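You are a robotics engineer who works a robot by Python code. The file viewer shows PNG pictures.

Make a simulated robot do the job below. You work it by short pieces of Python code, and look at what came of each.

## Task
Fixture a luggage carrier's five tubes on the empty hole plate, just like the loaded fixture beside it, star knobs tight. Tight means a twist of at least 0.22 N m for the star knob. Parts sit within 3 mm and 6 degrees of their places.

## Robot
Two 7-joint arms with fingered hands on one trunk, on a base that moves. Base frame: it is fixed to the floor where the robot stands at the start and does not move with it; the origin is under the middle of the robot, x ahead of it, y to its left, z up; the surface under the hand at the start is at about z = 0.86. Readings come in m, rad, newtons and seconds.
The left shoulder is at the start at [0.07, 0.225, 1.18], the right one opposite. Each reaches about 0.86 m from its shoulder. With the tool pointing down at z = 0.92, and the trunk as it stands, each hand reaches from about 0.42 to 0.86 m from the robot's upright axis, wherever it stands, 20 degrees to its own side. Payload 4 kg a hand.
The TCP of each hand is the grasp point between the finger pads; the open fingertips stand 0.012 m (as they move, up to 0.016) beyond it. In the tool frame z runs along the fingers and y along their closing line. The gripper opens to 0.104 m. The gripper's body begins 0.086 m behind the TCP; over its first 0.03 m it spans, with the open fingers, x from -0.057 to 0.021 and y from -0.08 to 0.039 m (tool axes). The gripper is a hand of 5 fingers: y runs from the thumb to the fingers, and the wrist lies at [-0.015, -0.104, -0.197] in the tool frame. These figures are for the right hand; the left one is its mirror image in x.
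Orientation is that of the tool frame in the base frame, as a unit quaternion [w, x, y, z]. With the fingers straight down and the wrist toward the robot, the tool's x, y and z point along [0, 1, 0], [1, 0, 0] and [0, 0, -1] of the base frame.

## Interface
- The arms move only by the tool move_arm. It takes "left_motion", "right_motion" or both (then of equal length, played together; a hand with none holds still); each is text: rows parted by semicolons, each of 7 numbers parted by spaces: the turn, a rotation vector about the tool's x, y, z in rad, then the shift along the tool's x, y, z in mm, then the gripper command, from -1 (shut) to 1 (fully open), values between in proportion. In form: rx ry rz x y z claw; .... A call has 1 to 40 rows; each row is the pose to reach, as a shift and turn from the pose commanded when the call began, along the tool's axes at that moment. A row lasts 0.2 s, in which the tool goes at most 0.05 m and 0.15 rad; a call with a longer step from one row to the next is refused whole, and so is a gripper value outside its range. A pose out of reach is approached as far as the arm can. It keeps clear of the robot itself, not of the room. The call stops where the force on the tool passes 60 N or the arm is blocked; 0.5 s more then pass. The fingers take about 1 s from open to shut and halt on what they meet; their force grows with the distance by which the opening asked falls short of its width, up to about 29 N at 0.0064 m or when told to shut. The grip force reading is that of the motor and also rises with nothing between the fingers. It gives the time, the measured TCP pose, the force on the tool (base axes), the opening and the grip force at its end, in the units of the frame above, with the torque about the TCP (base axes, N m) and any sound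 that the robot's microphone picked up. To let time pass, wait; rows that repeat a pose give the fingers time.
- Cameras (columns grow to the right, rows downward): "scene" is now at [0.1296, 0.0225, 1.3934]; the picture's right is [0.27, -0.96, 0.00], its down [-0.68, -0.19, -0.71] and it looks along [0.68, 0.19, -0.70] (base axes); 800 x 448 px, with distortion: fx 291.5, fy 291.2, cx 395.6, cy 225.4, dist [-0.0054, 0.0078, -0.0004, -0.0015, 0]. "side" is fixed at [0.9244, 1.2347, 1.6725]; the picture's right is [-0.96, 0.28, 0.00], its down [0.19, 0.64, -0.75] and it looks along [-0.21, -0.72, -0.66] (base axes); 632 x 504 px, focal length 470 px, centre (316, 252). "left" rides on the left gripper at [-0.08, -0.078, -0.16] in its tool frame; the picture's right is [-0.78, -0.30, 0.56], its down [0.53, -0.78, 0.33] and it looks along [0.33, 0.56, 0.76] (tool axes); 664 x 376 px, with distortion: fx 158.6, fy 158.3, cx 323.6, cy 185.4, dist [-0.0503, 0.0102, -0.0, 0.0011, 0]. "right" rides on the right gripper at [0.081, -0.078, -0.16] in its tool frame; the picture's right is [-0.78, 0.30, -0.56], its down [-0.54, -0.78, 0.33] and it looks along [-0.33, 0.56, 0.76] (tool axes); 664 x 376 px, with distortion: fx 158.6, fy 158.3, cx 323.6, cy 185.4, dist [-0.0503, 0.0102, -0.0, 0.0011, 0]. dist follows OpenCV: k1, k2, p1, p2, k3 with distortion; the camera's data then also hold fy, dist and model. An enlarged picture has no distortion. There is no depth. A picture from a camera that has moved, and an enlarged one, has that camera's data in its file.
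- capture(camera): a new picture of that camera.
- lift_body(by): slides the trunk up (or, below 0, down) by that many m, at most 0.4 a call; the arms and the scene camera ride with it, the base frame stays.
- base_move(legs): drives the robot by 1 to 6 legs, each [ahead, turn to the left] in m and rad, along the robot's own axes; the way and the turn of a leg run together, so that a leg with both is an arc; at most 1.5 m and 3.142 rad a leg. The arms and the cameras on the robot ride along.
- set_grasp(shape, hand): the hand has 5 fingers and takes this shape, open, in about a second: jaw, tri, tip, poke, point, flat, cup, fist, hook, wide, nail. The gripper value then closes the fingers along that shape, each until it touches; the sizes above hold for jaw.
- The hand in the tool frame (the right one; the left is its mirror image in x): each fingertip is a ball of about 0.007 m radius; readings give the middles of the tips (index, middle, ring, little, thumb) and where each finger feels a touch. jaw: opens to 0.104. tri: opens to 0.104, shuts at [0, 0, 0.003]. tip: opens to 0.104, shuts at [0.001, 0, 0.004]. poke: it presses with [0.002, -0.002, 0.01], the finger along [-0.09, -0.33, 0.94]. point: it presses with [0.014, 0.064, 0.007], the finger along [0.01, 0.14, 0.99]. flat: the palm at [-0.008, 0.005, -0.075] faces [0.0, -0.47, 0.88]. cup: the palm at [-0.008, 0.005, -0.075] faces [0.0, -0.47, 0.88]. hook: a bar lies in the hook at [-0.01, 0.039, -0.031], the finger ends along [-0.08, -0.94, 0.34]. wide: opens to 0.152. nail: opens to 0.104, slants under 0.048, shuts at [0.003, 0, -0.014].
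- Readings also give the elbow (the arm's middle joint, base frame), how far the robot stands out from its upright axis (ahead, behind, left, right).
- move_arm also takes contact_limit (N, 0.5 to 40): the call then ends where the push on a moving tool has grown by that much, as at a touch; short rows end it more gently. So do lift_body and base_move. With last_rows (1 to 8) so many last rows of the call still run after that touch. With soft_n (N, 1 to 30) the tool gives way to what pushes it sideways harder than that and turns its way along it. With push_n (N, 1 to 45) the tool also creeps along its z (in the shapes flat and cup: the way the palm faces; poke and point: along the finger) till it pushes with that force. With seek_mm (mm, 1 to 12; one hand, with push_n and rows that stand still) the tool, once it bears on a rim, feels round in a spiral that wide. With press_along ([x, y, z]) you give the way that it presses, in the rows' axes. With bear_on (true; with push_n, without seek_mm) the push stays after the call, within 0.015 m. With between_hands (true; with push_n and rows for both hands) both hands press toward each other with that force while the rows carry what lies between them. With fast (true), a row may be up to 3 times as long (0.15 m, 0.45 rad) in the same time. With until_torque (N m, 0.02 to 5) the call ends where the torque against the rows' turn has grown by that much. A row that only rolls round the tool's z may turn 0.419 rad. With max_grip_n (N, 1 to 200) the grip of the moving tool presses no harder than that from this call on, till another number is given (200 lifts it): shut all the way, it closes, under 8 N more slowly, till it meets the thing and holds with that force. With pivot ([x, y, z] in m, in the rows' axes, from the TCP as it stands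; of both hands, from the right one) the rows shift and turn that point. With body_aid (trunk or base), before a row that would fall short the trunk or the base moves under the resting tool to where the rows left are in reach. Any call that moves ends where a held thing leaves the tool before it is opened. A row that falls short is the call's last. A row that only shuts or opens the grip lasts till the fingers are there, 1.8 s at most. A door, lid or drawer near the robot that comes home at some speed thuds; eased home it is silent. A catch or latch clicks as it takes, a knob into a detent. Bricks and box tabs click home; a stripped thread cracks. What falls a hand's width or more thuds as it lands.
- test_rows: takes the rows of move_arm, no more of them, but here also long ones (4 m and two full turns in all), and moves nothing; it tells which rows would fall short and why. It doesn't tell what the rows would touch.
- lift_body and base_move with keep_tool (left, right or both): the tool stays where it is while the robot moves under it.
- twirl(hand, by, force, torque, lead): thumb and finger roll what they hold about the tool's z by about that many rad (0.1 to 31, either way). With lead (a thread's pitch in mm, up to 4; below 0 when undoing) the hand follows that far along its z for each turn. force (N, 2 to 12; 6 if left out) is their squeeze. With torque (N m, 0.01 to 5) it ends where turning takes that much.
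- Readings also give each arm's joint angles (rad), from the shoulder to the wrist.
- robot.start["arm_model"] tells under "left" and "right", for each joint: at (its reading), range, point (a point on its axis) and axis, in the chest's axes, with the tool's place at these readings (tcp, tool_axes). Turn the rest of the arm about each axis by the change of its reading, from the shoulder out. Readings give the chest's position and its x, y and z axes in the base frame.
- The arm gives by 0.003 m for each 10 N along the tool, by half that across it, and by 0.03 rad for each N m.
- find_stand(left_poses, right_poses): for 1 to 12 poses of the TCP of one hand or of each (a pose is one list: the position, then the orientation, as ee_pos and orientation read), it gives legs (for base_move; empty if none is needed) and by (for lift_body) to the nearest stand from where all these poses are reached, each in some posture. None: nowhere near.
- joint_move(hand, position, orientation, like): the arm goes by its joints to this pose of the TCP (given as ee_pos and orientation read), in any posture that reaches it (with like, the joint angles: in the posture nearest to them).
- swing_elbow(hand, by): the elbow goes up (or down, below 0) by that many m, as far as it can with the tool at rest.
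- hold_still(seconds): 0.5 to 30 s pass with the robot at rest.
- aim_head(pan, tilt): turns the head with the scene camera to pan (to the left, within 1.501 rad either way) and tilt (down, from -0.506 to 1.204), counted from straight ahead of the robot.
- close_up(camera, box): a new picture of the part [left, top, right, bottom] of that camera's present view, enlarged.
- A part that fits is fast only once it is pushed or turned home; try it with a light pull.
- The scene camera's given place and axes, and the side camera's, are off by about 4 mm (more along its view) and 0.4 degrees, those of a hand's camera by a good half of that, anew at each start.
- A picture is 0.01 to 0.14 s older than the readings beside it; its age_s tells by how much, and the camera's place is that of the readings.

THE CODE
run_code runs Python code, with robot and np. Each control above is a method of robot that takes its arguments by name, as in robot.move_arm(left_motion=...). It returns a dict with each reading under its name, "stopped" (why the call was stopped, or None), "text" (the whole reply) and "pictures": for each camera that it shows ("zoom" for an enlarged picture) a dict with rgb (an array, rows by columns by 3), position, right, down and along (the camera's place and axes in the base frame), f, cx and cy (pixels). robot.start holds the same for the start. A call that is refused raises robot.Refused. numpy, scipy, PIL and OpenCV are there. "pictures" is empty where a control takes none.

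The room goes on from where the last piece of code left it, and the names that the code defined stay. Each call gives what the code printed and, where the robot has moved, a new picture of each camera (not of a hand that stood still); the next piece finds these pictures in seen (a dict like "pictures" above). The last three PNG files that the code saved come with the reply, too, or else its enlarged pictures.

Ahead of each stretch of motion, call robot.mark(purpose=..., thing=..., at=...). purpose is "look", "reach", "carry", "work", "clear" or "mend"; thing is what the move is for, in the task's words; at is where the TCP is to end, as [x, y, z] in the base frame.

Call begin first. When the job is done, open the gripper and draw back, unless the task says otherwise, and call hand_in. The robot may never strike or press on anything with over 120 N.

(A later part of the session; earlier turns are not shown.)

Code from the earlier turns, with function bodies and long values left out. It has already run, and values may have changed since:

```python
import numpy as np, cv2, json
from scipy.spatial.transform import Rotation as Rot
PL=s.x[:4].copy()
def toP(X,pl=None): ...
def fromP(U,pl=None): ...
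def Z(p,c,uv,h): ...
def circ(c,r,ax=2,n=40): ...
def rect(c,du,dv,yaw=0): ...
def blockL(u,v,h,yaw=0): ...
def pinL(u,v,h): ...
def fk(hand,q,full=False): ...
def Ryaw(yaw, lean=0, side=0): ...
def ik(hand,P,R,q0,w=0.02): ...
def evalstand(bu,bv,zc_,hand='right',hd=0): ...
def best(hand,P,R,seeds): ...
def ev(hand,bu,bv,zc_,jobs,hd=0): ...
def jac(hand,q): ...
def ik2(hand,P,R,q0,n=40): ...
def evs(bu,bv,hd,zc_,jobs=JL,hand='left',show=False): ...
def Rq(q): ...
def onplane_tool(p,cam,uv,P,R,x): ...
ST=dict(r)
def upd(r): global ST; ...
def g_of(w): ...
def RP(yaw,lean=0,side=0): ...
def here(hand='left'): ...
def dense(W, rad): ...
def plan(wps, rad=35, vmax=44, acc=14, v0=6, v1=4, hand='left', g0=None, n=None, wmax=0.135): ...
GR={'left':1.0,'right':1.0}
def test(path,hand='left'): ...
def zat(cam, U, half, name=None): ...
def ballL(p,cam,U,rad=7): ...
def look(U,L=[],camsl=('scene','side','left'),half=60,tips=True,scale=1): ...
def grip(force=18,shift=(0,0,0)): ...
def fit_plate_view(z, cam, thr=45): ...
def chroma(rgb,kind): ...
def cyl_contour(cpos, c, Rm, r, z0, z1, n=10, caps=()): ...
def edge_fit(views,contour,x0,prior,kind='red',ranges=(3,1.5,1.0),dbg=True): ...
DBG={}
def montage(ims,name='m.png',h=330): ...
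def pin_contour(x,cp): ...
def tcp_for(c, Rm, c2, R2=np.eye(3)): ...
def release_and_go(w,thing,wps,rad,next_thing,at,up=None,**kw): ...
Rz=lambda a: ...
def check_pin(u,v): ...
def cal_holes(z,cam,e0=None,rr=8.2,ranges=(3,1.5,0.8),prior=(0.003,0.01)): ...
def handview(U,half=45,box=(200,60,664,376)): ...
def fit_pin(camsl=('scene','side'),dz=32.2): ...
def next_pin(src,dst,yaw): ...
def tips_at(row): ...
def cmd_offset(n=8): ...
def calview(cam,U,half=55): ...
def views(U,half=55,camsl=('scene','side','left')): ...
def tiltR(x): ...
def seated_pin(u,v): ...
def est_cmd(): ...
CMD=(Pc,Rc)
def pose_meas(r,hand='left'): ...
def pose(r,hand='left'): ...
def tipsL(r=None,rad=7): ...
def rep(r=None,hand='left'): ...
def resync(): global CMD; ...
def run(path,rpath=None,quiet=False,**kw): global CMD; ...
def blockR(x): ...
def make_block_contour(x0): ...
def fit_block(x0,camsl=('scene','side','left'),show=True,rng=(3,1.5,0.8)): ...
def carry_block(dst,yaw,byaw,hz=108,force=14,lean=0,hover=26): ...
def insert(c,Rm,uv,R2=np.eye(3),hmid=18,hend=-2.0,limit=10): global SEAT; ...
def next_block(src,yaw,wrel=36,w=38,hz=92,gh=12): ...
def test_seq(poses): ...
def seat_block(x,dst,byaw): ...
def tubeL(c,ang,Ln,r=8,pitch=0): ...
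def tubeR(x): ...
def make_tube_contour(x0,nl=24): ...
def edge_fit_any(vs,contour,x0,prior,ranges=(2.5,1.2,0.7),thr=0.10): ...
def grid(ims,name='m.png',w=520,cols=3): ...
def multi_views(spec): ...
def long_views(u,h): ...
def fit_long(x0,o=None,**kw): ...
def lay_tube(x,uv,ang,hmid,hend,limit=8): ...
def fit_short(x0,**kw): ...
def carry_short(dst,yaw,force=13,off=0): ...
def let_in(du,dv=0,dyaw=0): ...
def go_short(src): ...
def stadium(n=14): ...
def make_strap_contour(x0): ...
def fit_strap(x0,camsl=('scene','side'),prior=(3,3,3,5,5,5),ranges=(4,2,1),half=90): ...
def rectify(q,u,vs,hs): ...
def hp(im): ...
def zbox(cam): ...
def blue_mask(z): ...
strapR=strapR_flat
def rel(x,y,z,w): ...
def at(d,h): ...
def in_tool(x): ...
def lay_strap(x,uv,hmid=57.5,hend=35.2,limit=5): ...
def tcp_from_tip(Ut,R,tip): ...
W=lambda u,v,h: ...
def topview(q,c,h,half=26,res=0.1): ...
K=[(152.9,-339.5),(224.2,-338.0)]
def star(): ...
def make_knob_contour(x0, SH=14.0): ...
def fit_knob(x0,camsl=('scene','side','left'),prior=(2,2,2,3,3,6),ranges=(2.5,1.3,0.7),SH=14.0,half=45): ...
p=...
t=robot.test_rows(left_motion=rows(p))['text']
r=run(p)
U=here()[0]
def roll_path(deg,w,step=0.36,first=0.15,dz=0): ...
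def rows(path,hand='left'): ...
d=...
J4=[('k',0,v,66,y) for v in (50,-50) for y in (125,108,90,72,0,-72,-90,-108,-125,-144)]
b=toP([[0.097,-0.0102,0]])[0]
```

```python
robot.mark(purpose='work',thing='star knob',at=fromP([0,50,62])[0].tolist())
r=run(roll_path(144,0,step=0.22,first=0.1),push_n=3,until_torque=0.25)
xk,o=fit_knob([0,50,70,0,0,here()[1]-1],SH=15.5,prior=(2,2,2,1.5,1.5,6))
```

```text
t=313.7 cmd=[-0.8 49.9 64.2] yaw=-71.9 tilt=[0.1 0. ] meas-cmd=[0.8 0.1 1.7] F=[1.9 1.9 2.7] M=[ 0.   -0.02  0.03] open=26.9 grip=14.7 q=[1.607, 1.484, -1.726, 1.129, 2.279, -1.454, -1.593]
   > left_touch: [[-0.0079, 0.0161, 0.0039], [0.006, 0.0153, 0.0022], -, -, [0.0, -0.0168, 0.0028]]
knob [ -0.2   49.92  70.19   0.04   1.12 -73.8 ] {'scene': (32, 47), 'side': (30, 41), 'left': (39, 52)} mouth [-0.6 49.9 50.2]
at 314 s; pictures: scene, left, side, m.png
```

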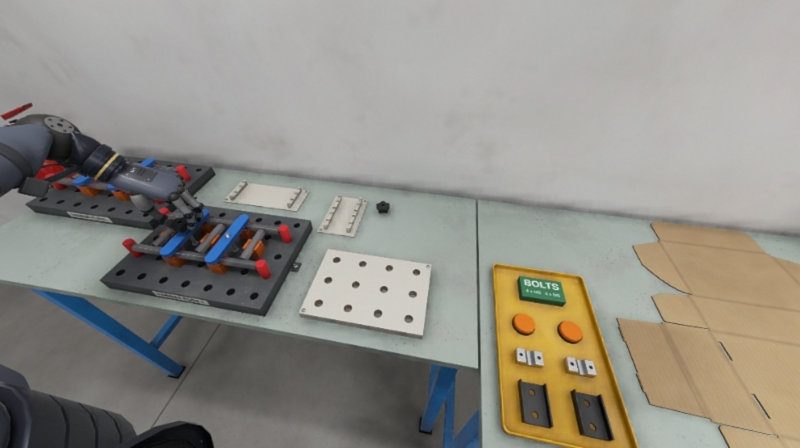

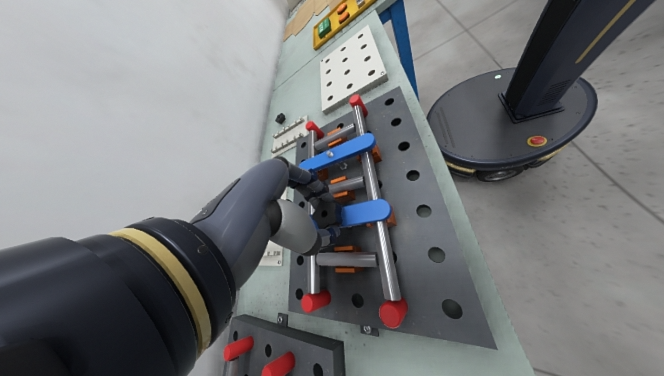

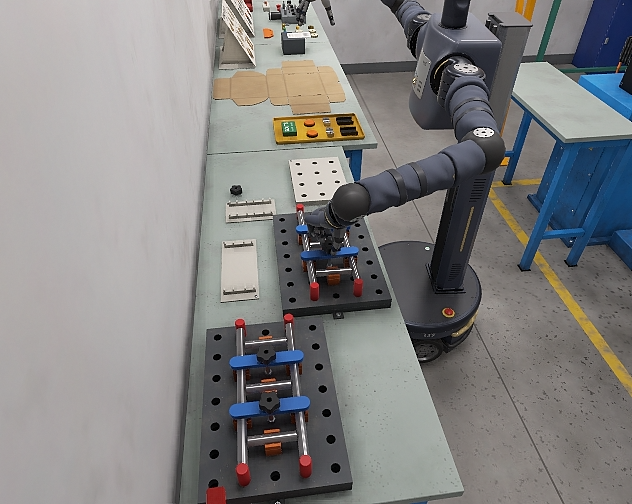

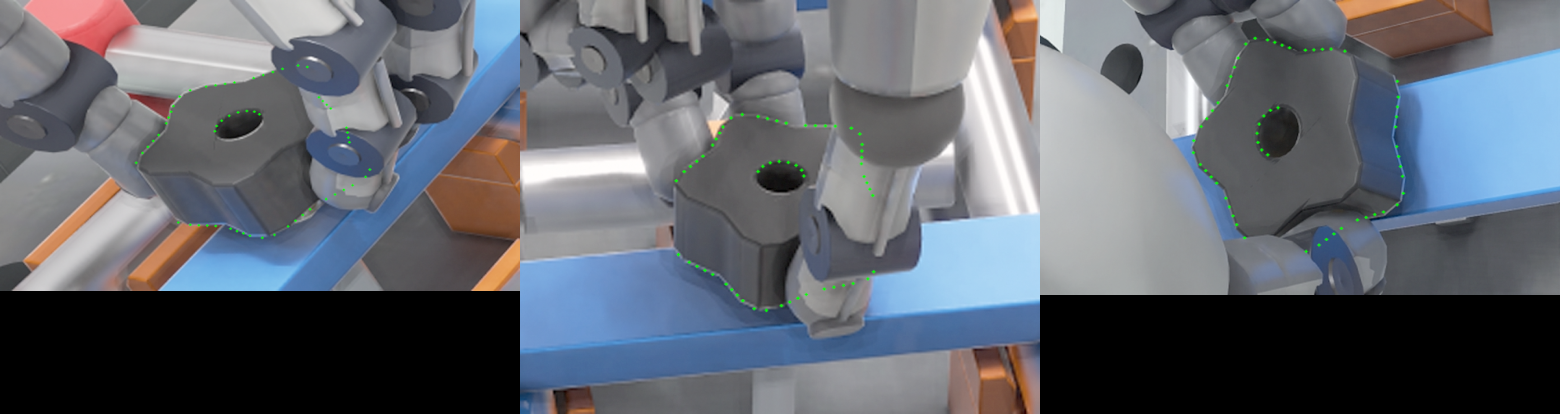

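```python
import inspect
print(here(), GR)
```

```text
(array([-0.7917, 49.8777, 64.1849]), np.float64(-71.91345929732779), array([0.1434, 0.    , 0.    ])) {'left': -1.0, 'right': 1.0}
at 314 s; pictures: none, as the robot has not moved
```

```python
x,o=fit_knob([0,50,70.2,0,0,-73.8],SH=15.5,prior=(2,2,2,1.5,1.5,6))
print(tipsL().round(1)); print(ST['text'])
```

```text
knob [ -0.2   49.93  70.15  -0.17   0.97 -74.12] {'scene': (34, 46), 'side': (27, 41), 'left': (39, 53)} mouth [-0.5 49.9 50.2]
[[ -2.   28.8  62. ]
 [ 14.6  34.3  63.5]
 [ 21.5  62.3 132.3]
 [ 33.5  68.  136.5]
 [ -6.   70.9  62.7]]
clock: 313.7
left_ee_pos: [0.6553, 0.4417, 0.9557]
left_orientation: [0.003, 0.997, 0.081, 0.001]
left_force: [2.2, 1.6, 2.7]
left_moment: [0.0, -0.02, 0.03]
left_opening: 0.0269
left_grasp_force: 14.7
left_shape: tri
left_fingertips: [[-0.0085, 0.0195, 0.004], [0.009, 0.0194, 0.0025], [0.0244, -0.0046, -0.0664], [0.0375, -0.0063, -0.0706], [0.0008, -0.0217, 0.0031]]
left_touch: [[-0.0079, 0.0161, 0.0039], [0.006, 0.0153, 0.0022], -, -, [0.0, -0.0168, 0.0028]]
left_joint angles: [1.607, 1.484, -1.726, 1.129, 2.279, -1.454, -1.593]
left_elbow: [0.3471, 0.4916, 1.1815]
right_ee_pos: [0.4036, -0.523, 1.1688]
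right_orientation: [0.0, 0.79, 0.614, -0.001]
right_force: [0.4, -0.1, -0.2]
right_moment: [0.01, -0.01, -0.01]
right_opening: 0.1035
right_grasp_force: 0.1
right_shape: jaw
right_fingertips: [[0.0063, 0.0583, 0.003], [-0.0117, 0.0588, 0.0038], [-0.0282, 0.0588, 0.0], [-0.0425, 0.0564, -0.0187], [-0.0004, -0.0591, 0.0015]]
right_joint angles: [1.567, 1.571, -0.935, 2.033, -1.578, 1.559, -2.679]
right_elbow: [0.045, -0.5712, 1.1963]
left joints allow a turn about the tool's z of: [1.571, -4.189]
trunk travel left (down, up): [-0.68, 0.26]
robot x, y, heading: [0.0969, -0.0102, -0.249]
stands out: [0.498, 0.27, 0.742, 0.619]
chest position: [0.0974, -0.0112, 1.1854]
chest axes: [[0.9694, -0.2456, -0.0003], [0.2456, 0.9694, -0.0003], [0.0004, 0.0002, 1.0]]
head pan, tilt: [0.274, 0.782]
at 314 s; pictures: m.png
```

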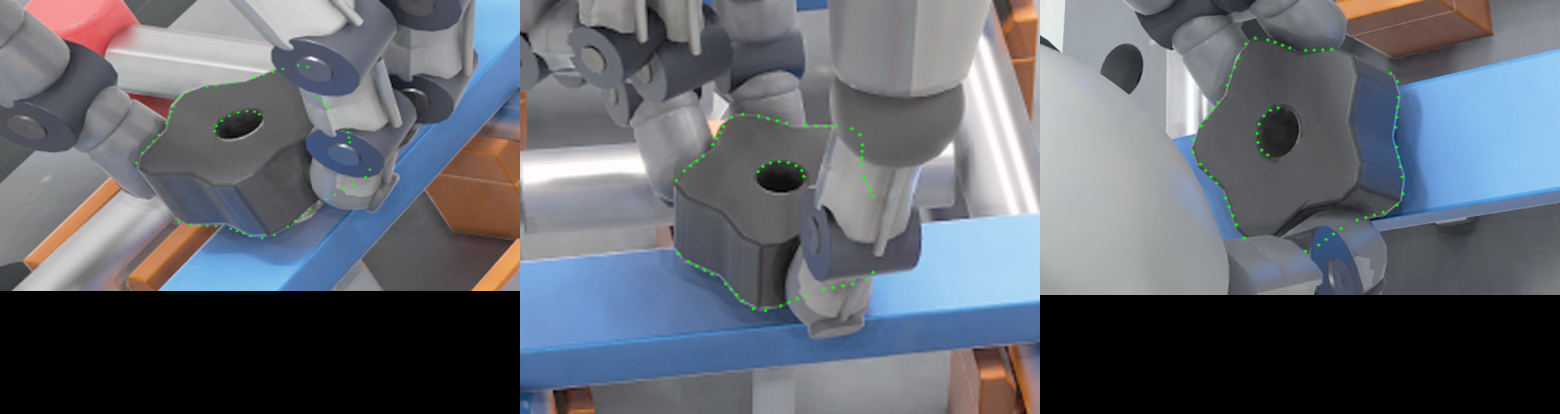

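```python
def back_path(uv,h,yaw_to,w=46,step=0.38,first=0.17):
    P,R=CMD;U0,y0,_=here();a=np.radians(yaw_to-y0);n=max(1,int(np.ceil((a-2*first)/step)))
    A=np.r_[first,first+np.linspace(0,a-2*first,n+1)[1:],a]
    U1=np.array([uv[0],uv[1],h]);p=[(P,R,g_of(w))]
    for t in A: p.append((fromP(U0+(U1-U0)*t/a)[0],RP(y0+np.degrees(t)),g_of(w)))
    p.append((p[-1][0],p[-1][1],-1.0))
    return p
def cycle(uv,h,yaw0=71,force=15,push=True,dz=0,step=0.3,tq=0.3,deg=144):
    robot.mark(purpose='work',thing='star knob',at=[float(a) for a in fromP([uv[0],uv[1],h])[0]])
    run(back_path(uv,h,yaw0),max_grip_n=force,quiet=True)
    print('  regrip',ST['clock'],ST['left_opening'],ST['left_grasp_force'],ST['left_force'],ST['left_moment'],ST['stopped'])
    if ST['stopped'] or not 0.022<ST['left_opening']<0.033: raise RuntimeError('grip odd')
    kw=dict(push_n=3) if push else {}
    return run(roll_path(deg,0,step=step,first=0.13,dz=dz),until_torque=tq,**kw)
for i in range(2):
    r=cycle((-0.2,49.9),65.3-0.5*i,yaw0=70.5)
    x,o=fit_knob([0,50,69.7-0.5*i,0,0,here()[1]-1.5],SH=15.5,prior=(2,2,2,1.5,1.5,6))
    if r['stopped']: break
```

```text
regrip 318.2 0.0282 10.7 [-0.4, -0.5, 0.0] [0.04, 0.02, 0.0] None
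t=320.6 cmd=[ 0.1 49.3 62.2] yaw=-73.5 tilt=[-0.1  0. ] meas-cmd=[-0.4 -0.2  0.3] F=[-1.6  0.1  2.9] M=[0.06 0.06 0.02] open=26.8 grip=14.6 q=[1.408, 1.471, -1.497, 1.112, 2.248, -1.489, -1.607]
   > left_touch: [[-0.0078, 0.0142, 0.0036], [0.0058, 0.0144, 0.0031], -, -, [-0.0011, -0.0176, 0.0028]]
knob [ -0.1   50.09  69.63  -0.72   1.1  -72.47] {'scene': (38, 47), 'side': (26, 43), 'left': (41, 53)} mouth [-0.5 49.8 49.6]
  regrip 325.4 0.0255 15.2 [-0.4, 0.7, 1.0] [0.03, 0.0, -0.02] None
t=327.9 cmd=[ 0.  49.9 63.2] yaw=-73.5 tilt=[ 0.1 -0. ] meas-cmd=[ 0.2 -1.1 -0.5] F=[ 1.2 -1.1  2.1] M=[-0.03  0.01  0.05] open=24.6 grip=15.3 q=[1.253, 1.473, -1.316, 1.117, 2.222, -1.497, -1.595]
   > left_touch: [[-0.0084, 0.0139, 0.0037], [0.0066, 0.0136, 0.0028], -, -, [-0.0025, -0.0193, 0.003]]
knob [ -0.1   49.98  69.19  -0.43   1.36 -70.91] {'scene': (39, 48), 'side': (29, 39), 'left': (40, 53)} mouth [-0.6 49.8 49.2]
at 328 s; pictures: scene, side, m.png
```

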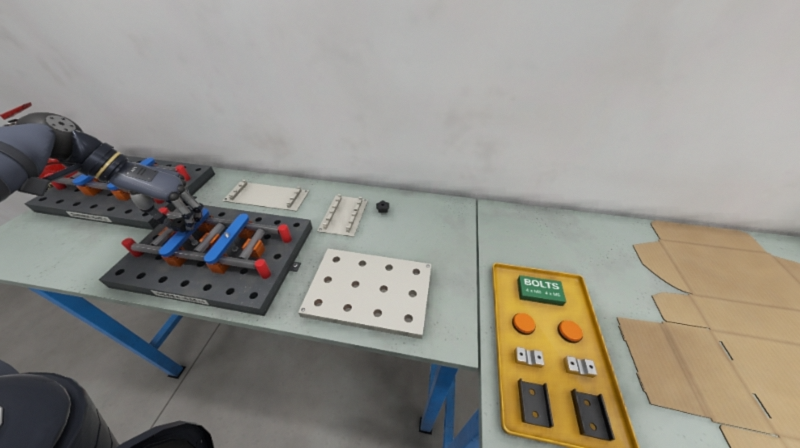

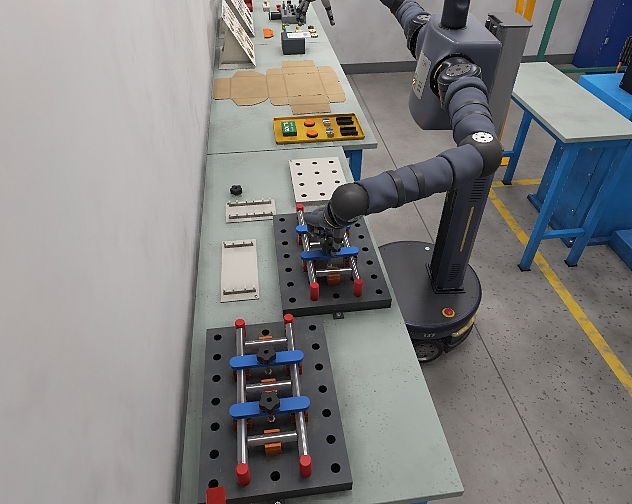

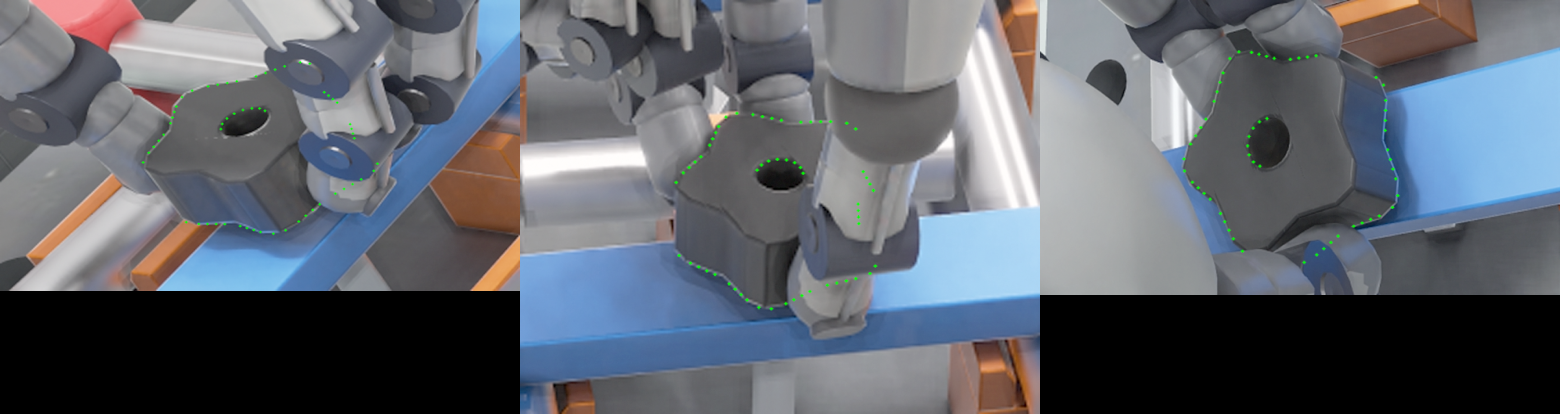

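```python
top=69.19;lobe=-70.9
for i in range(4):
    r=cycle((-0.1,50.0),top-4.3,yaw0=round(lobe+144-1.0,1),push=False,dz=0.5,step=0.33,tq=0.25)
    x,o=fit_knob([0,50,top-0.5,0,0,here()[1]+1],SH=15.5,prior=(2,2,2,1.5,1.5,6))
    top,lobe=x[2],x[5]
    if r['stopped']: break
```

```text
regrip 332.4 0.0284 10.9 [0.6, 1.0, 0.1] [-0.01, -0.02, 0.05] None
t=334.7 cmd=[-0.1 50.  64.4] yaw=-71.9 tilt=[0. 0.] meas-cmd=[-0.6 -0.4 -0.7] F=[-2.1 -3.9 -0.3] M=[-0.02  0.03  0.03] open=25.3 grip=14.7 q=[1.166, 1.484, -1.227, 1.131, 2.22, -1.48, -1.574]
   > left_touch: [[-0.0069, 0.0151, 0.0043], [0.0081, 0.0146, 0.0048], -, -, [0.001, -0.0174, 0.0038]]
knob [ -0.16  49.99  68.76  -0.45   1.42 -69.03] {'scene': (37, 49), 'side': (29, 43), 'left': (41, 52)} mouth [-0.7 49.8 48.8]
  regrip 339.4 0.0279 15.1 [-0.5, -0.5, -0.2] [0.01, -0.03, -0.02] None
t=341.8 cmd=[-0.1 50.  64. ] yaw=-70.0 tilt=[0. 0.] meas-cmd=[ 0.8  0.4 -0.2] F=[-1.5 -1.9  0.9] M=[-0.04  0.    0.01] open=25.7 grip=15.3 q=[1.185, 1.492, -1.265, 1.145, 2.229, -1.445, -1.546]
   > left_touch: [[-0.0071, 0.0159, 0.0039], [0.0071, 0.0148, 0.0033], -, -, [-0.0006, -0.0166, 0.0028]]
knob [ -0.1   50.14  68.24  -0.11   1.81 -63.87] {'scene': (40, 47), 'side': (25, 43), 'left': (43, 52)} mouth [-0.7 50.1 48.2]
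  regrip 346.5 0.0253 11.4 [-0.2, 1.3, 0.6] [0.04, 0.02, 0.07] None
t=348.9 cmd=[-0.1 50.  63.4] yaw=-64.9 tilt=[0. 0.] meas-cmd=[1.  0.2 0.1] F=[ 1.8  0.3 -1. ] M=[-0.03  0.04  0.04] open=25.3 grip=14.1 q=[1.147, 1.522, -1.244, 1.189, 2.241, -1.377, -1.475]
   > left_touch: [[-0.0092, 0.0152, 0.0043], [0.0056, 0.0167, 0.0046], -, -, [-0.0002, -0.017, 0.0028]]
knob [ -0.07  50.02  67.67  -0.06   1.25 -64.46] {'scene': (41, 48), 'side': (33, 44), 'left': (40, 53)} mouth [-0.5 50.  47.7]
  regrip 353.5 0.0272 10.1 [-0.5, -0.3, 0.4] [0.03, -0.05, 0.05] None
t=355.9 cmd=[-0.1 50.  62.9] yaw=-65.5 tilt=[0. 0.] meas-cmd=[ 0.7 -0.5  0. ] F=[ 0.  -1.3  0.2] M=[-0.01  0.03  0.02] open=25.0 grip=10.7 q=[1.094, 1.517, -1.176, 1.182, 2.231, -1.395, -1.477]
   > left_touch: [[-0.0089, 0.0137, 0.0035], [0.0058, 0.0139, 0.0034], -, -, [-0.0024, -0.0179, 0.003]]
knob [ -0.11  50.1   67.24  -0.11   1.32 -63.71] {'scene': (42, 47), 'side': (30, 47), 'left': (38, 53)} mouth [-0.6 50.1 47.2]
at 356 s; pictures: scene, left, side, m.png
```

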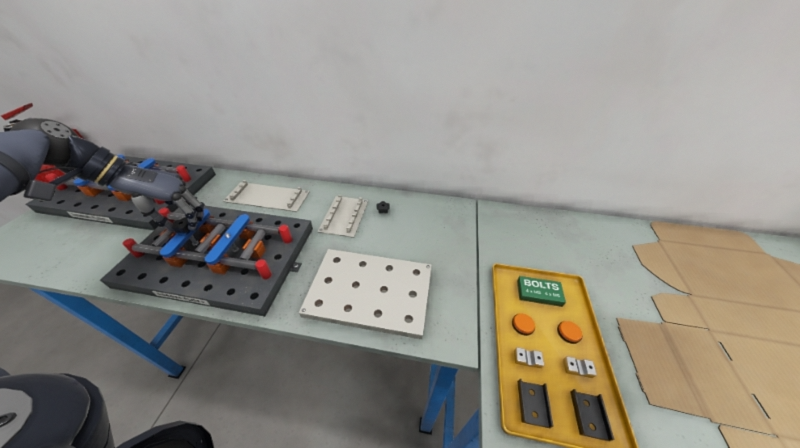

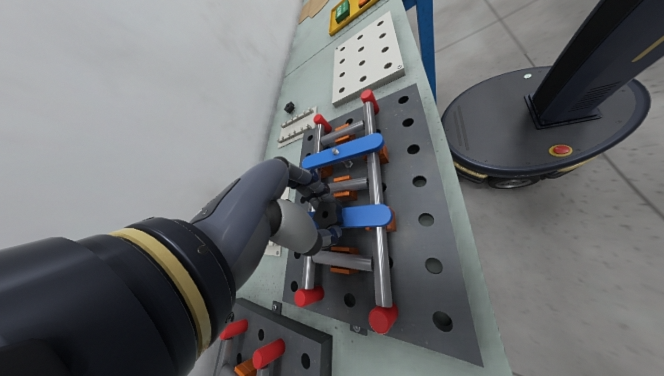

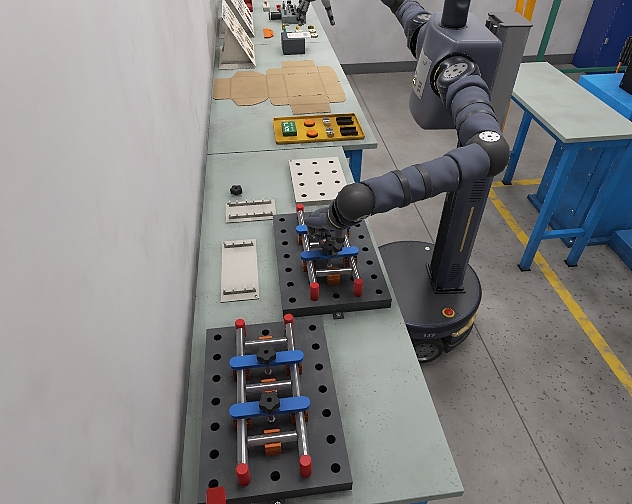

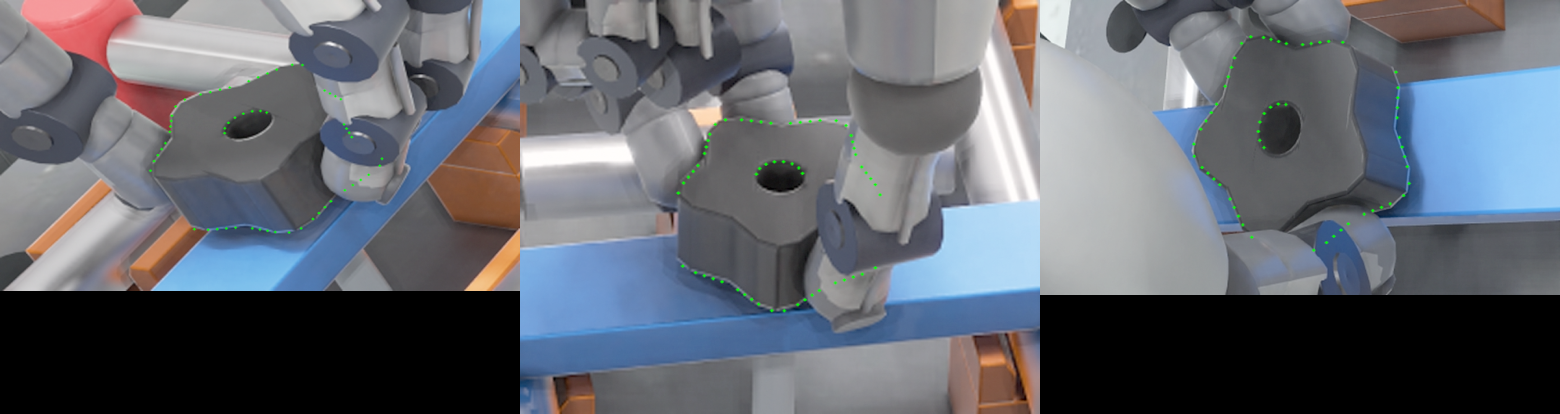

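```python
for i in range(3):
    r=cycle((-0.1,50.0),top-4.3,yaw0=round(lobe+144-1.5,1),push=False,dz=0.5,step=0.28 if top>66.9 else 0.16,tq=0.25,force=15 if top>66.9 else 22)
    x,o=fit_knob([0,50,top-0.4,0,0,here()[1]+1],SH=15.5,prior=(2,2,2,1.5,1.5,8))
    top,lobe=x[2],x[5]
    if r['stopped'] or abs(r['left_moment'][2])>0.12: print(r['stopped']);break
```

```text
regrip 360.4 0.0282 10.4 [-0.6, 0.5, 0.3] [-0.01, 0.0, 0.01] None
t=363.3 cmd=[-0.1 50.  62.4] yaw=-65.2 tilt=[0. 0.] meas-cmd=[ 0.3 -0.3 -0.2] F=[-0.2 -0.8  2.2] M=[ 0.03 -0.04  0.05] open=26.5 grip=14.8 q=[0.955, 1.513, -1.026, 1.182, 2.213, -1.396, -1.473]
   > left_touch: [[-0.0078, 0.0148, 0.0038], [0.0071, 0.0136, 0.0043], -, -, [-0.002, -0.0182, 0.0029]]
knob [ -0.14  50.03  66.63   0.22   0.58 -58.95] {'scene': (39, 47), 'side': (34, 45), 'left': (38, 53)} mouth [-0.3 50.1 46.6]
  regrip 367.9 0.0288 15.7 [1.8, -0.6, -0.8] [0.02, 0.04, 0.03] None
t=371.8 cmd=[-0.1 50.  61.8] yaw=-60.5 tilt=[0. 0.] meas-cmd=[-1.9 -1.4 -0. ] F=[-3.3 -3.9 -0.2] M=[-0.04  0.01  0.05] open=24.6 grip=21.9 q=[0.916, 1.552, -1.019, 1.234, 2.238, -1.319, -1.4]
   > left_touch: [[-0.0088, 0.0132, 0.0042], [0.0086, 0.0151, 0.0039], -, -, [0.0019, -0.0167, 0.0022]]
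knob [ -0.11  49.96  66.2    0.17   1.11 -59.83] {'scene': (37, 52), 'side': (35, 49), 'left': (40, 51)} mouth [-0.5 50.  46.2]
  regrip 377.2 0.0296 15.2 [-0.1, 0.0, -0.7] [0.02, 0.0, -0.04] None
t=381.1 cmd=[-0.1 50.  61.4] yaw=-61.3 tilt=[0. 0.] meas-cmd=[-1.  -0.9  0.7] F=[-2.1 -2.3 -0.6] M=[-0.05 -0.06  0.01] open=24.2 grip=22.4 q=[0.927, 1.545, -1.019, 1.222, 2.234, -1.342, -1.414]
   > left_touch: [[-0.0072, 0.0153, 0.0039], [0.0082, 0.0168, 0.004], -, -, [-0.0004, -0.0169, 0.0022]]
knob [ -0.22  49.83  65.67   0.68   0.69 -59.06] {'scene': (40, 50), 'side': (33, 49), 'left': (38, 51)} mouth [-0.5 50.1 45.7]
at 381 s; pictures: scene, left, side, m.png
```

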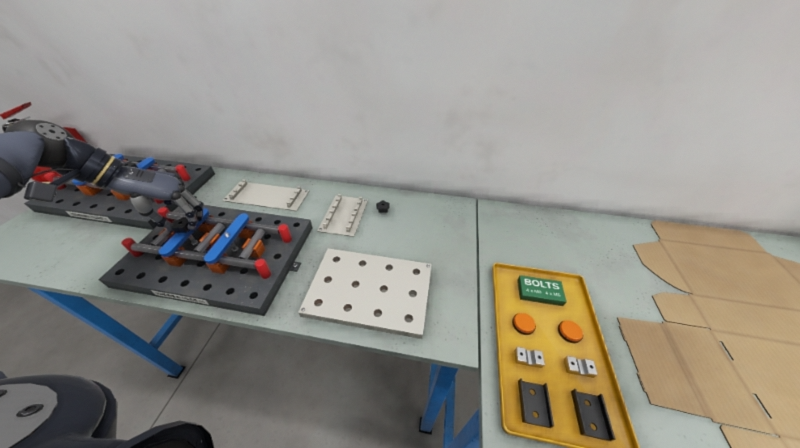

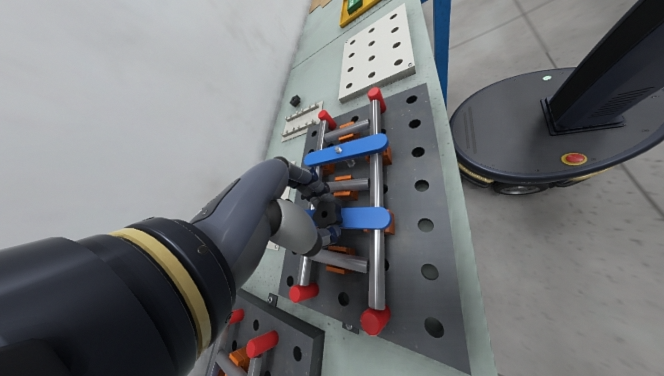

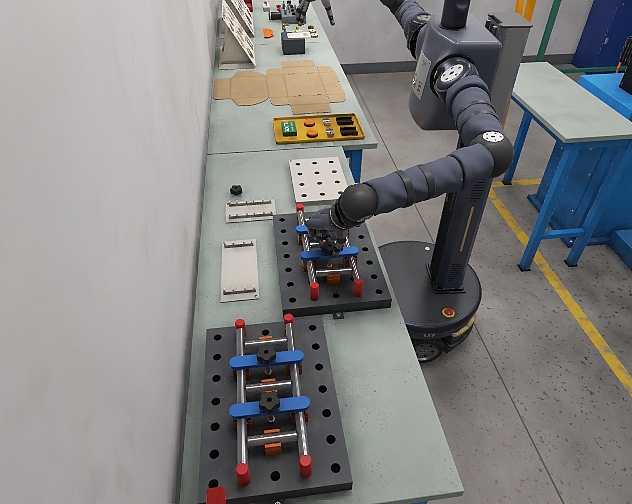

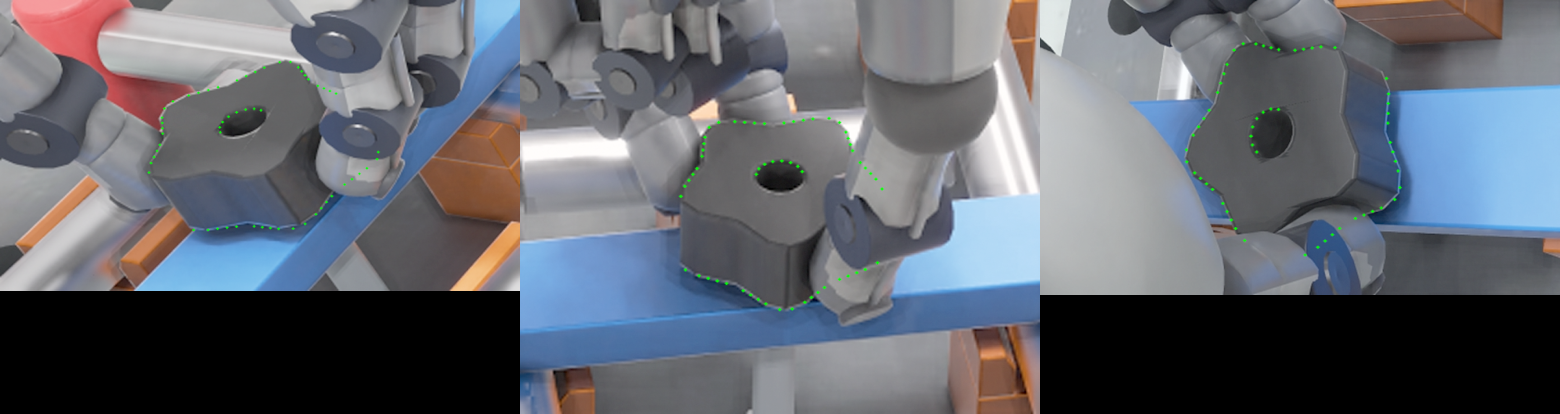

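```python
xs=fit_strap([0,50,36,0,0,0],camsl=('scene','side','left'),half=85)
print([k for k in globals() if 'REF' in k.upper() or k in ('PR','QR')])
```

```text
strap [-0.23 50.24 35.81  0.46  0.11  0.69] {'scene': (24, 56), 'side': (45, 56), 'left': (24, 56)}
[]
at 381 s; pictures: m.png
```

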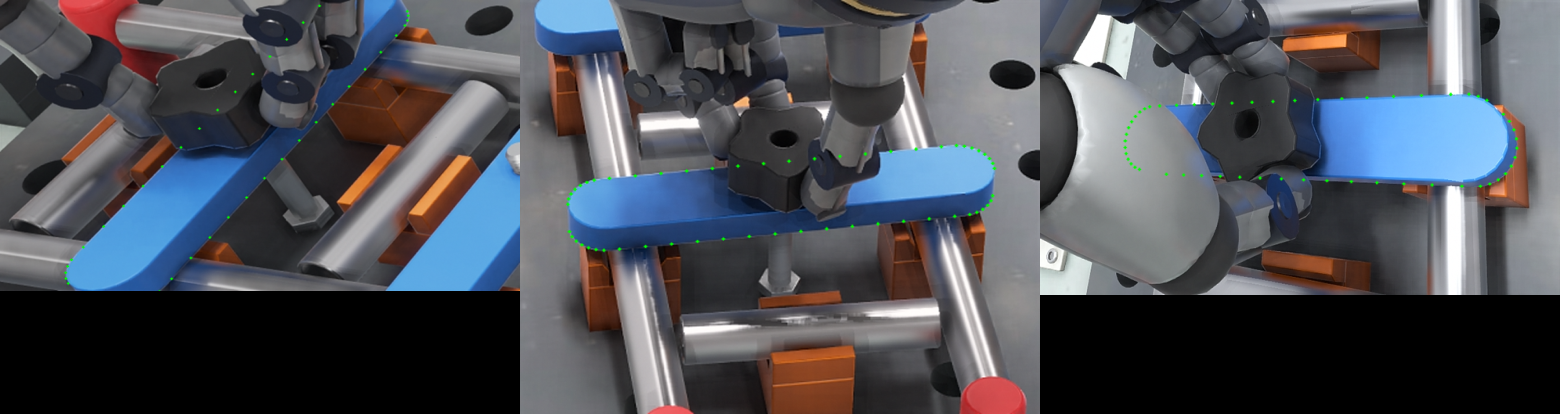

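```python
r=cycle((-0.1,50.0),top-4.2,yaw0=round(lobe+144-1.5,1),push=False,dz=0.4,step=0.16,tq=0.25,force=22)
print(r['stopped'],r['left_moment'])
x,o=fit_knob([0,50,top-0.3,0,0,here()[1]+1],SH=15.5,prior=(2,2,2,1.5,1.5,8))
top,lobe=x[2],x[5]
```

```text
regrip 385.7 0.028 21.7 [-0.7, 1.8, 1.0] [0.02, 0.01, 0.01] None
t=389.8 cmd=[-0.1 50.  61.1] yaw=-60.6 tilt=[0. 0.] meas-cmd=[ 2.4 -0.8  0.5] F=[3.6 2.2 0.3] M=[0.   0.   0.27] open=22.7 grip=22.1 q=[0.97, 1.557, -1.08, 1.241, 2.243, -1.3, -1.4]
   > left_touch: [[-0.0071, 0.0169, 0.0042], [0.0067, 0.0139, 0.004], -, -, [-0.0022, -0.0185, 0.003]]
None [0.0, 0.0, 0.27]
knob [ -0.13  50.01  65.24  -0.3    0.83 -50.02] {'scene': (38, 51), 'side': (36, 46), 'left': (35, 52)} mouth [-0.4 49.9 45.2]
at 390 s; pictures: scene, side, m.png
```

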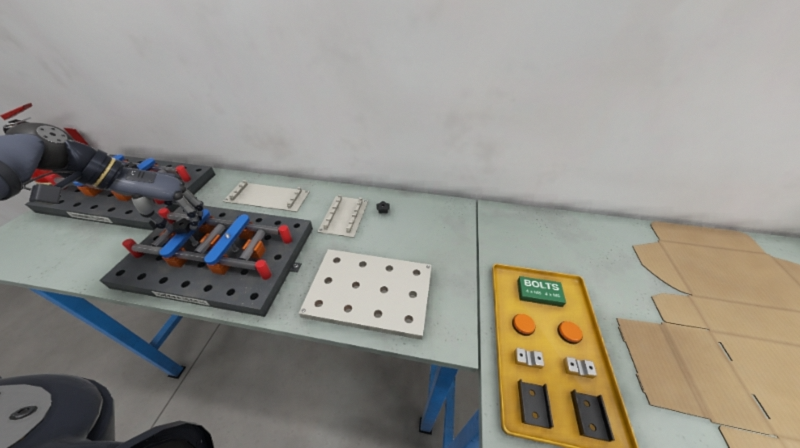

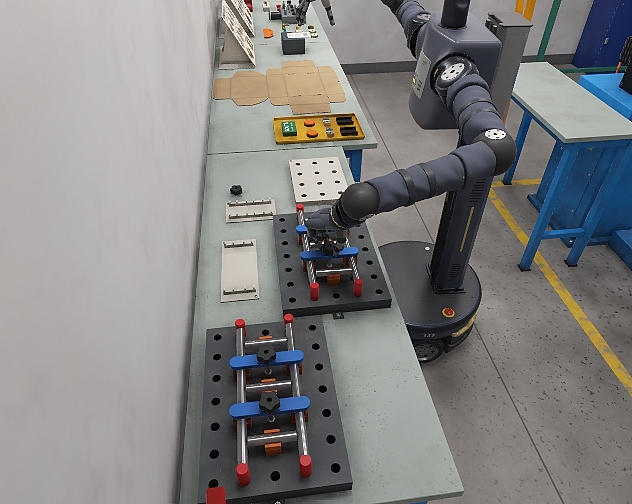

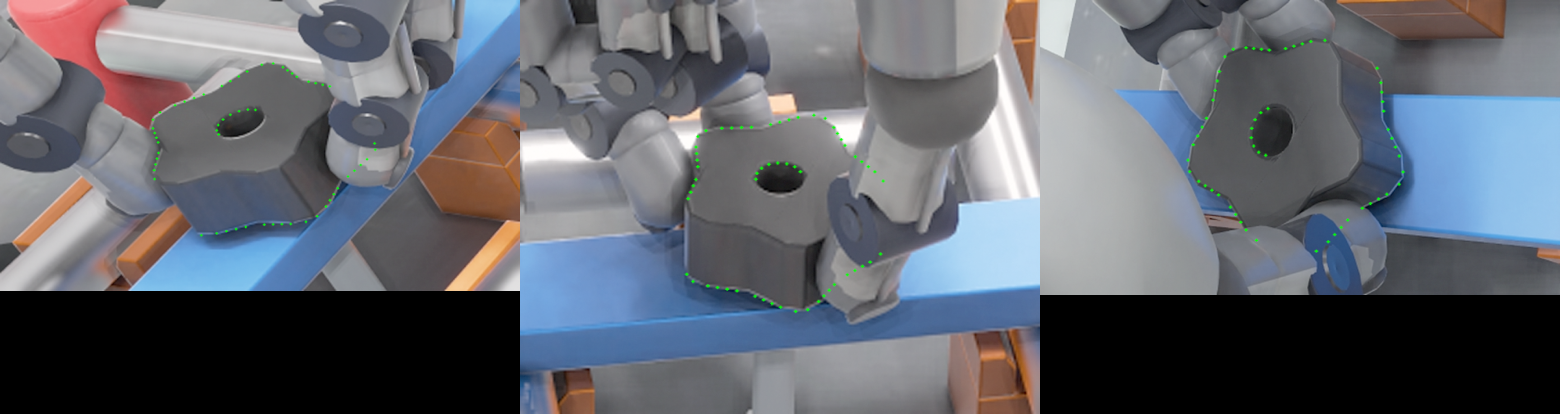

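```python
robot.mark(purpose='work',thing='star knob',at=[float(a) for a in CMD[0]])
r=run(roll_path(20,0,step=0.06,first=0.04),until_torque=0.11,max_grip_n=27)
print(r['stopped'],r['left_moment'])
x,o=fit_knob([0,50,65.2,0,0,here()[1]+12],SH=15.5,prior=(2,2,2,1.5,1.5,8))
top,lobe=x[2],x[5]
```

```text
t=392.0 cmd=[-0.1 50.  61.1] yaw=-80.6 tilt=[0. 0.] meas-cmd=[ 1.1 -2.   0.5] F=[ 2.7 -1.3  1.3] M=[-0.02 -0.06  0.39] open=22.4 grip=26.9 q=[1.033, 1.407, -1.026, 1.047, 2.142, -1.614, -1.681]
   > left_touch: [[-0.0073, 0.016, 0.0043], [0.0072, 0.0144, 0.0046], -, -, [-0.0004, -0.0172, 0.0029]]
None [-0.03, -0.06, 0.39]
knob [ -0.09  49.94  65.11   0.11   0.68 -70.31] {'scene': (33, 44), 'side': (23, 33), 'left': (36, 51)} mouth [-0.3 50.  45.1]
at 392 s; pictures: scene, left, side, m.png
```

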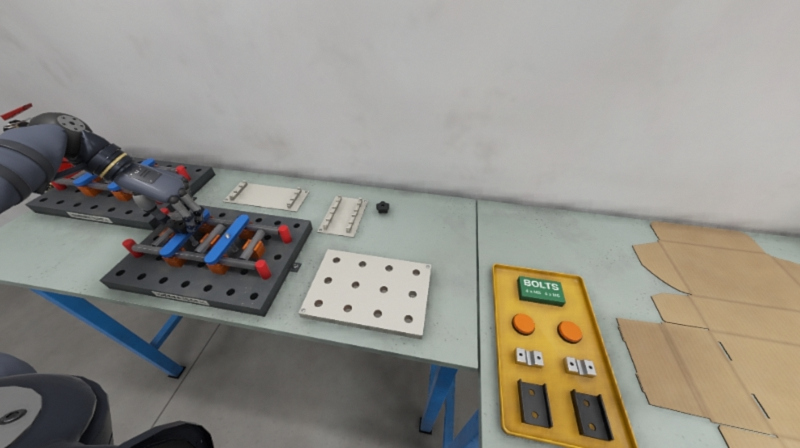

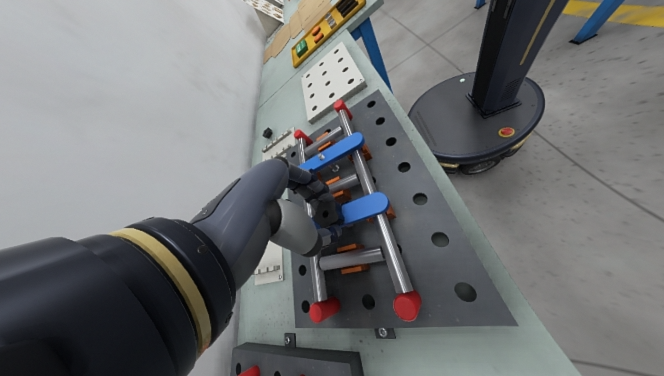

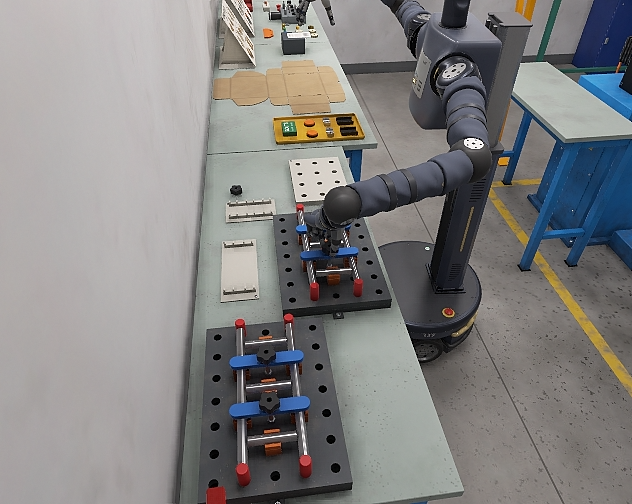

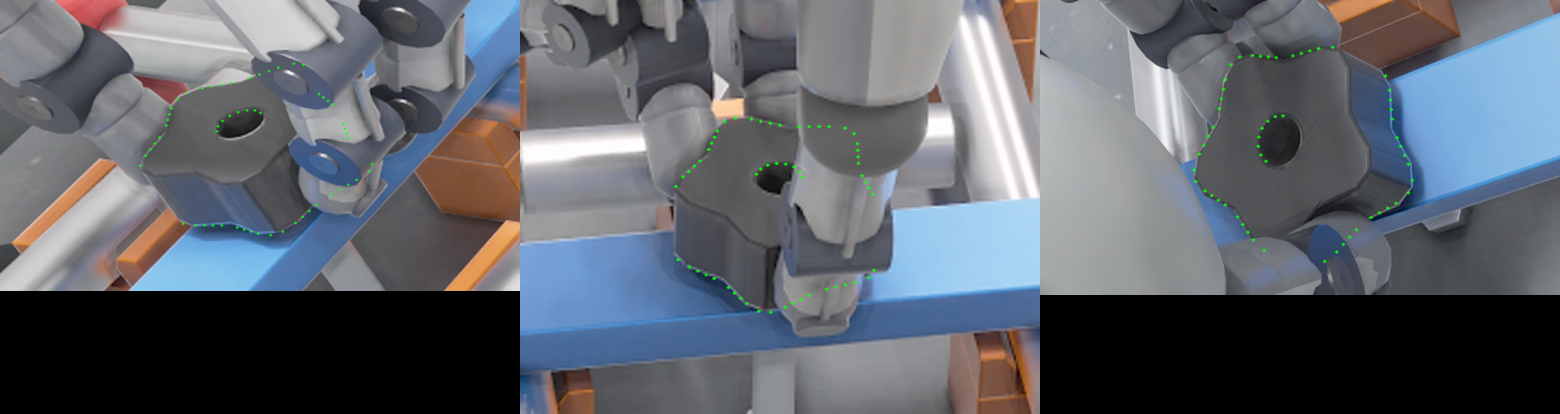

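```python
xs=fit_strap([0,50,36,0,0,0],camsl=('scene','side','left'),half=85)
x2,o=fit_knob([224.2,-338.0,-10.2,0,0,13.5],camsl=('scene','side'),SH=15.5,prior=(2,2,1,1,1,6))
print(K)
```

```text
strap [ 0.45 50.74 35.5   0.79  0.08  0.23] {'scene': (24, 56), 'side': (46, 56), 'left': (23, 56)}
knob [ 224.34 -337.72  -10.29    0.1    -0.     13.86] {'scene': (47, 58), 'side': (51, 58)} mouth [ 224.3 -337.7  -30.3]
[(152.9, -339.5), (224.2, -338.0)]
at 392 s; pictures: m.png
```

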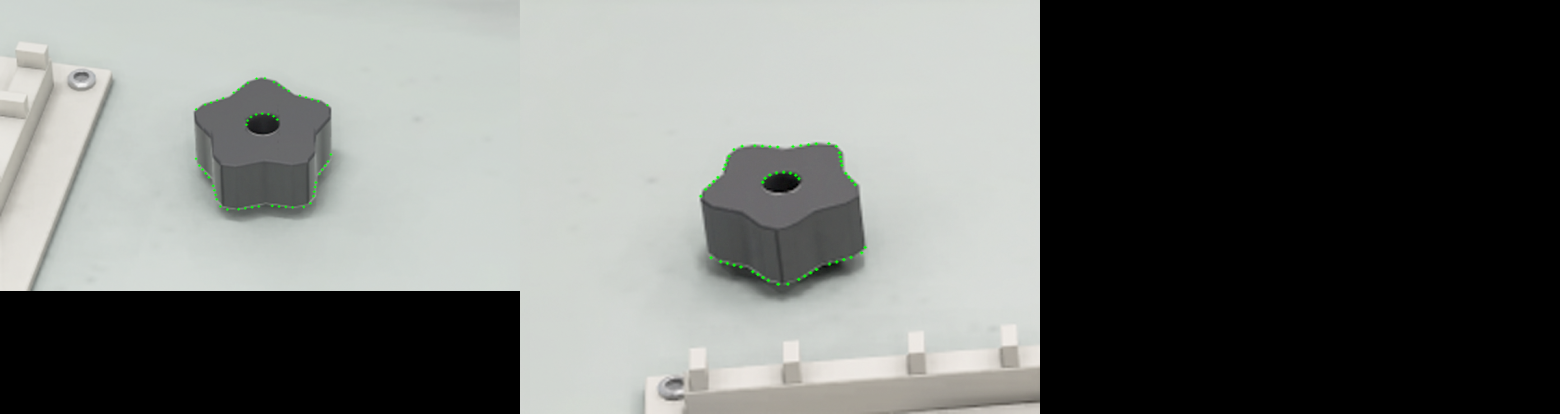

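```python
U0,y0,_=here()
Kp=np.array([224.3,-337.9])
p=plan([((0,50,98),RP(y0+8),46),((Kp[0]*0.55,50+(Kp[1]-50)*0.55,100),RP(-15),44),((Kp[0],Kp[1],45),RP(13.7),40),((Kp[0],Kp[1],6),RP(13.7),40)],rad=30,g0=g_of(46))
p=[(CMD[0],CMD[1],g_of(46))]+p
print(len(p))
for P,R,g in p: print(toP(P)[0].round(0),end=' ')
print()
print(robot.test_rows(left_motion=rows(p))['text'])
```

```text
21
[-0. 50. 61.] [ 0. 50. 73.] [ 5. 41. 93.] [12. 30. 98.] [15. 23. 98.] [23. 10. 98.] [ 37. -15.  99.] [ 53. -42.  99.] [ 69. -69.  99.] [ 85. -96.  99.] [ 100. -124.  100.] [ 115. -150.   99.] [ 131. -176.   96.] [ 150. -210.   85.] [ 170. -245.   74.] [ 190. -279.   64.] [ 205. -304.   56.] [ 213. -319.   50.] [ 221. -333.   38.] [ 224. -338.   16.] [ 224. -338.    6.] 
every row is in reach
left fingertips at the last pose, as now bent (base frame): [[0.838, 0.017, 0.892], [0.834, 0.035, 0.892], [0.811, 0.049, 0.962], [0.809, 0.06, 0.967], [0.795, 0.021, 0.893]]
at 392 s; pictures: scene, side
```

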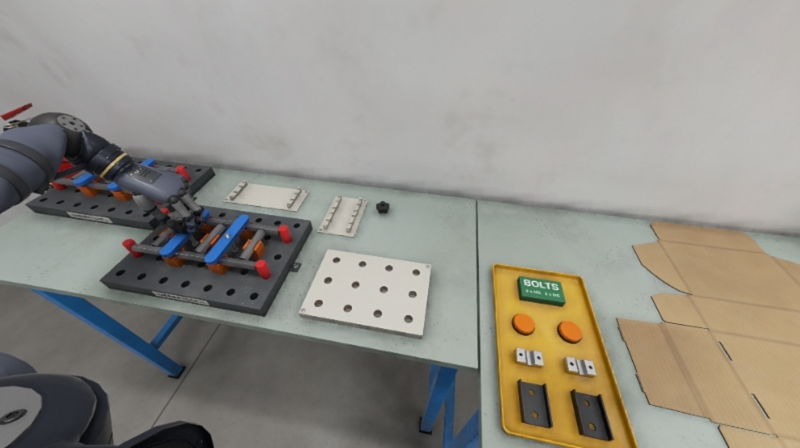

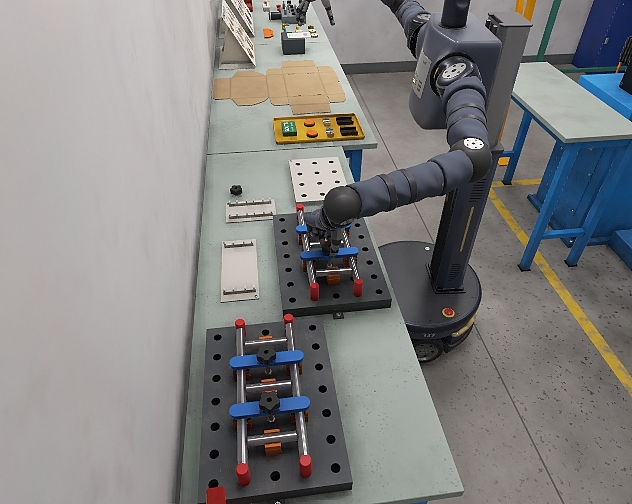

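```python
p=plan([((0,50,100),RP(y0+8),46),((Kp[0]*0.55,50+(Kp[1]-50)*0.55,100),RP(-15),44),((Kp[0],Kp[1],45),RP(13.7),43),((Kp[0],Kp[1],-14),RP(13.7),43)],rad=28,g0=g_of(46),v1=3)
robot.mark(purpose='clear',thing='star knob',at=[float(a) for a in fromP((0,50,100))[0]])
run([(CMD[0],CMD[1],g_of(46))],quiet=True)
robot.mark(purpose='reach',thing='star knob',at=[float(a) for a in p[-1][0]])
r=run(p)
if not r['stopped'] and np.linalg.norm(r['left_force'])<4:
    r=grip(15)
    x2,o=fit_knob([224.2,-338.0,-10.2,0,0,13.5],SH=15.5,prior=(2,2,1,1.5,1.5,6))
    print(tipsL().round(1))
```

```text
t=398.1 cmd=[ 224.3 -337.9  -14. ] yaw=13.7 tilt=[0. 0.] meas-cmd=[ 0.7 -2.2 -1. ] F=[ 0.4  0.5 -0.2] M=[ 0.02 -0.02  0.  ] open=44.0 grip=0.1 q=[1.173, 0.553, -1.264, 1.323, 0.648, -1.267, 1.145]
t=399.2 cmd=[ 224.3 -337.9  -14. ] yaw=13.7 tilt=[0. 0.] meas-cmd=[ 0.8 -2.  -0.8] F=[ 0.4 -0.3 -0.4] M=[-0.03  0.01 -0.03] open=28.3 grip=10.3 q=[1.173, 0.553, -1.264, 1.325, 0.648, -1.269, 1.145]
   > left_touch: [[-0.0069, 0.014, 0.0047], [0.0071, 0.015, 0.0041], -, -, [0.0012, -0.0183, 0.0027]]
knob [ 223.91 -337.58  -10.24   -0.03   -1.74   11.28] {'scene': (19, 33), 'side': (32, 45), 'left': (27, 53)} mouth [ 224.5 -337.6  -30.2]
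[[ 245.8 -343.9  -19.4]
 [ 242.9 -327.1  -19.6]
 [ 211.6 -317.2   41.8]
 [ 207.6 -306.6   47.1]
 [ 202.  -345.5  -17.5]]
at 399 s; pictures: scene, left, side, m.png
```

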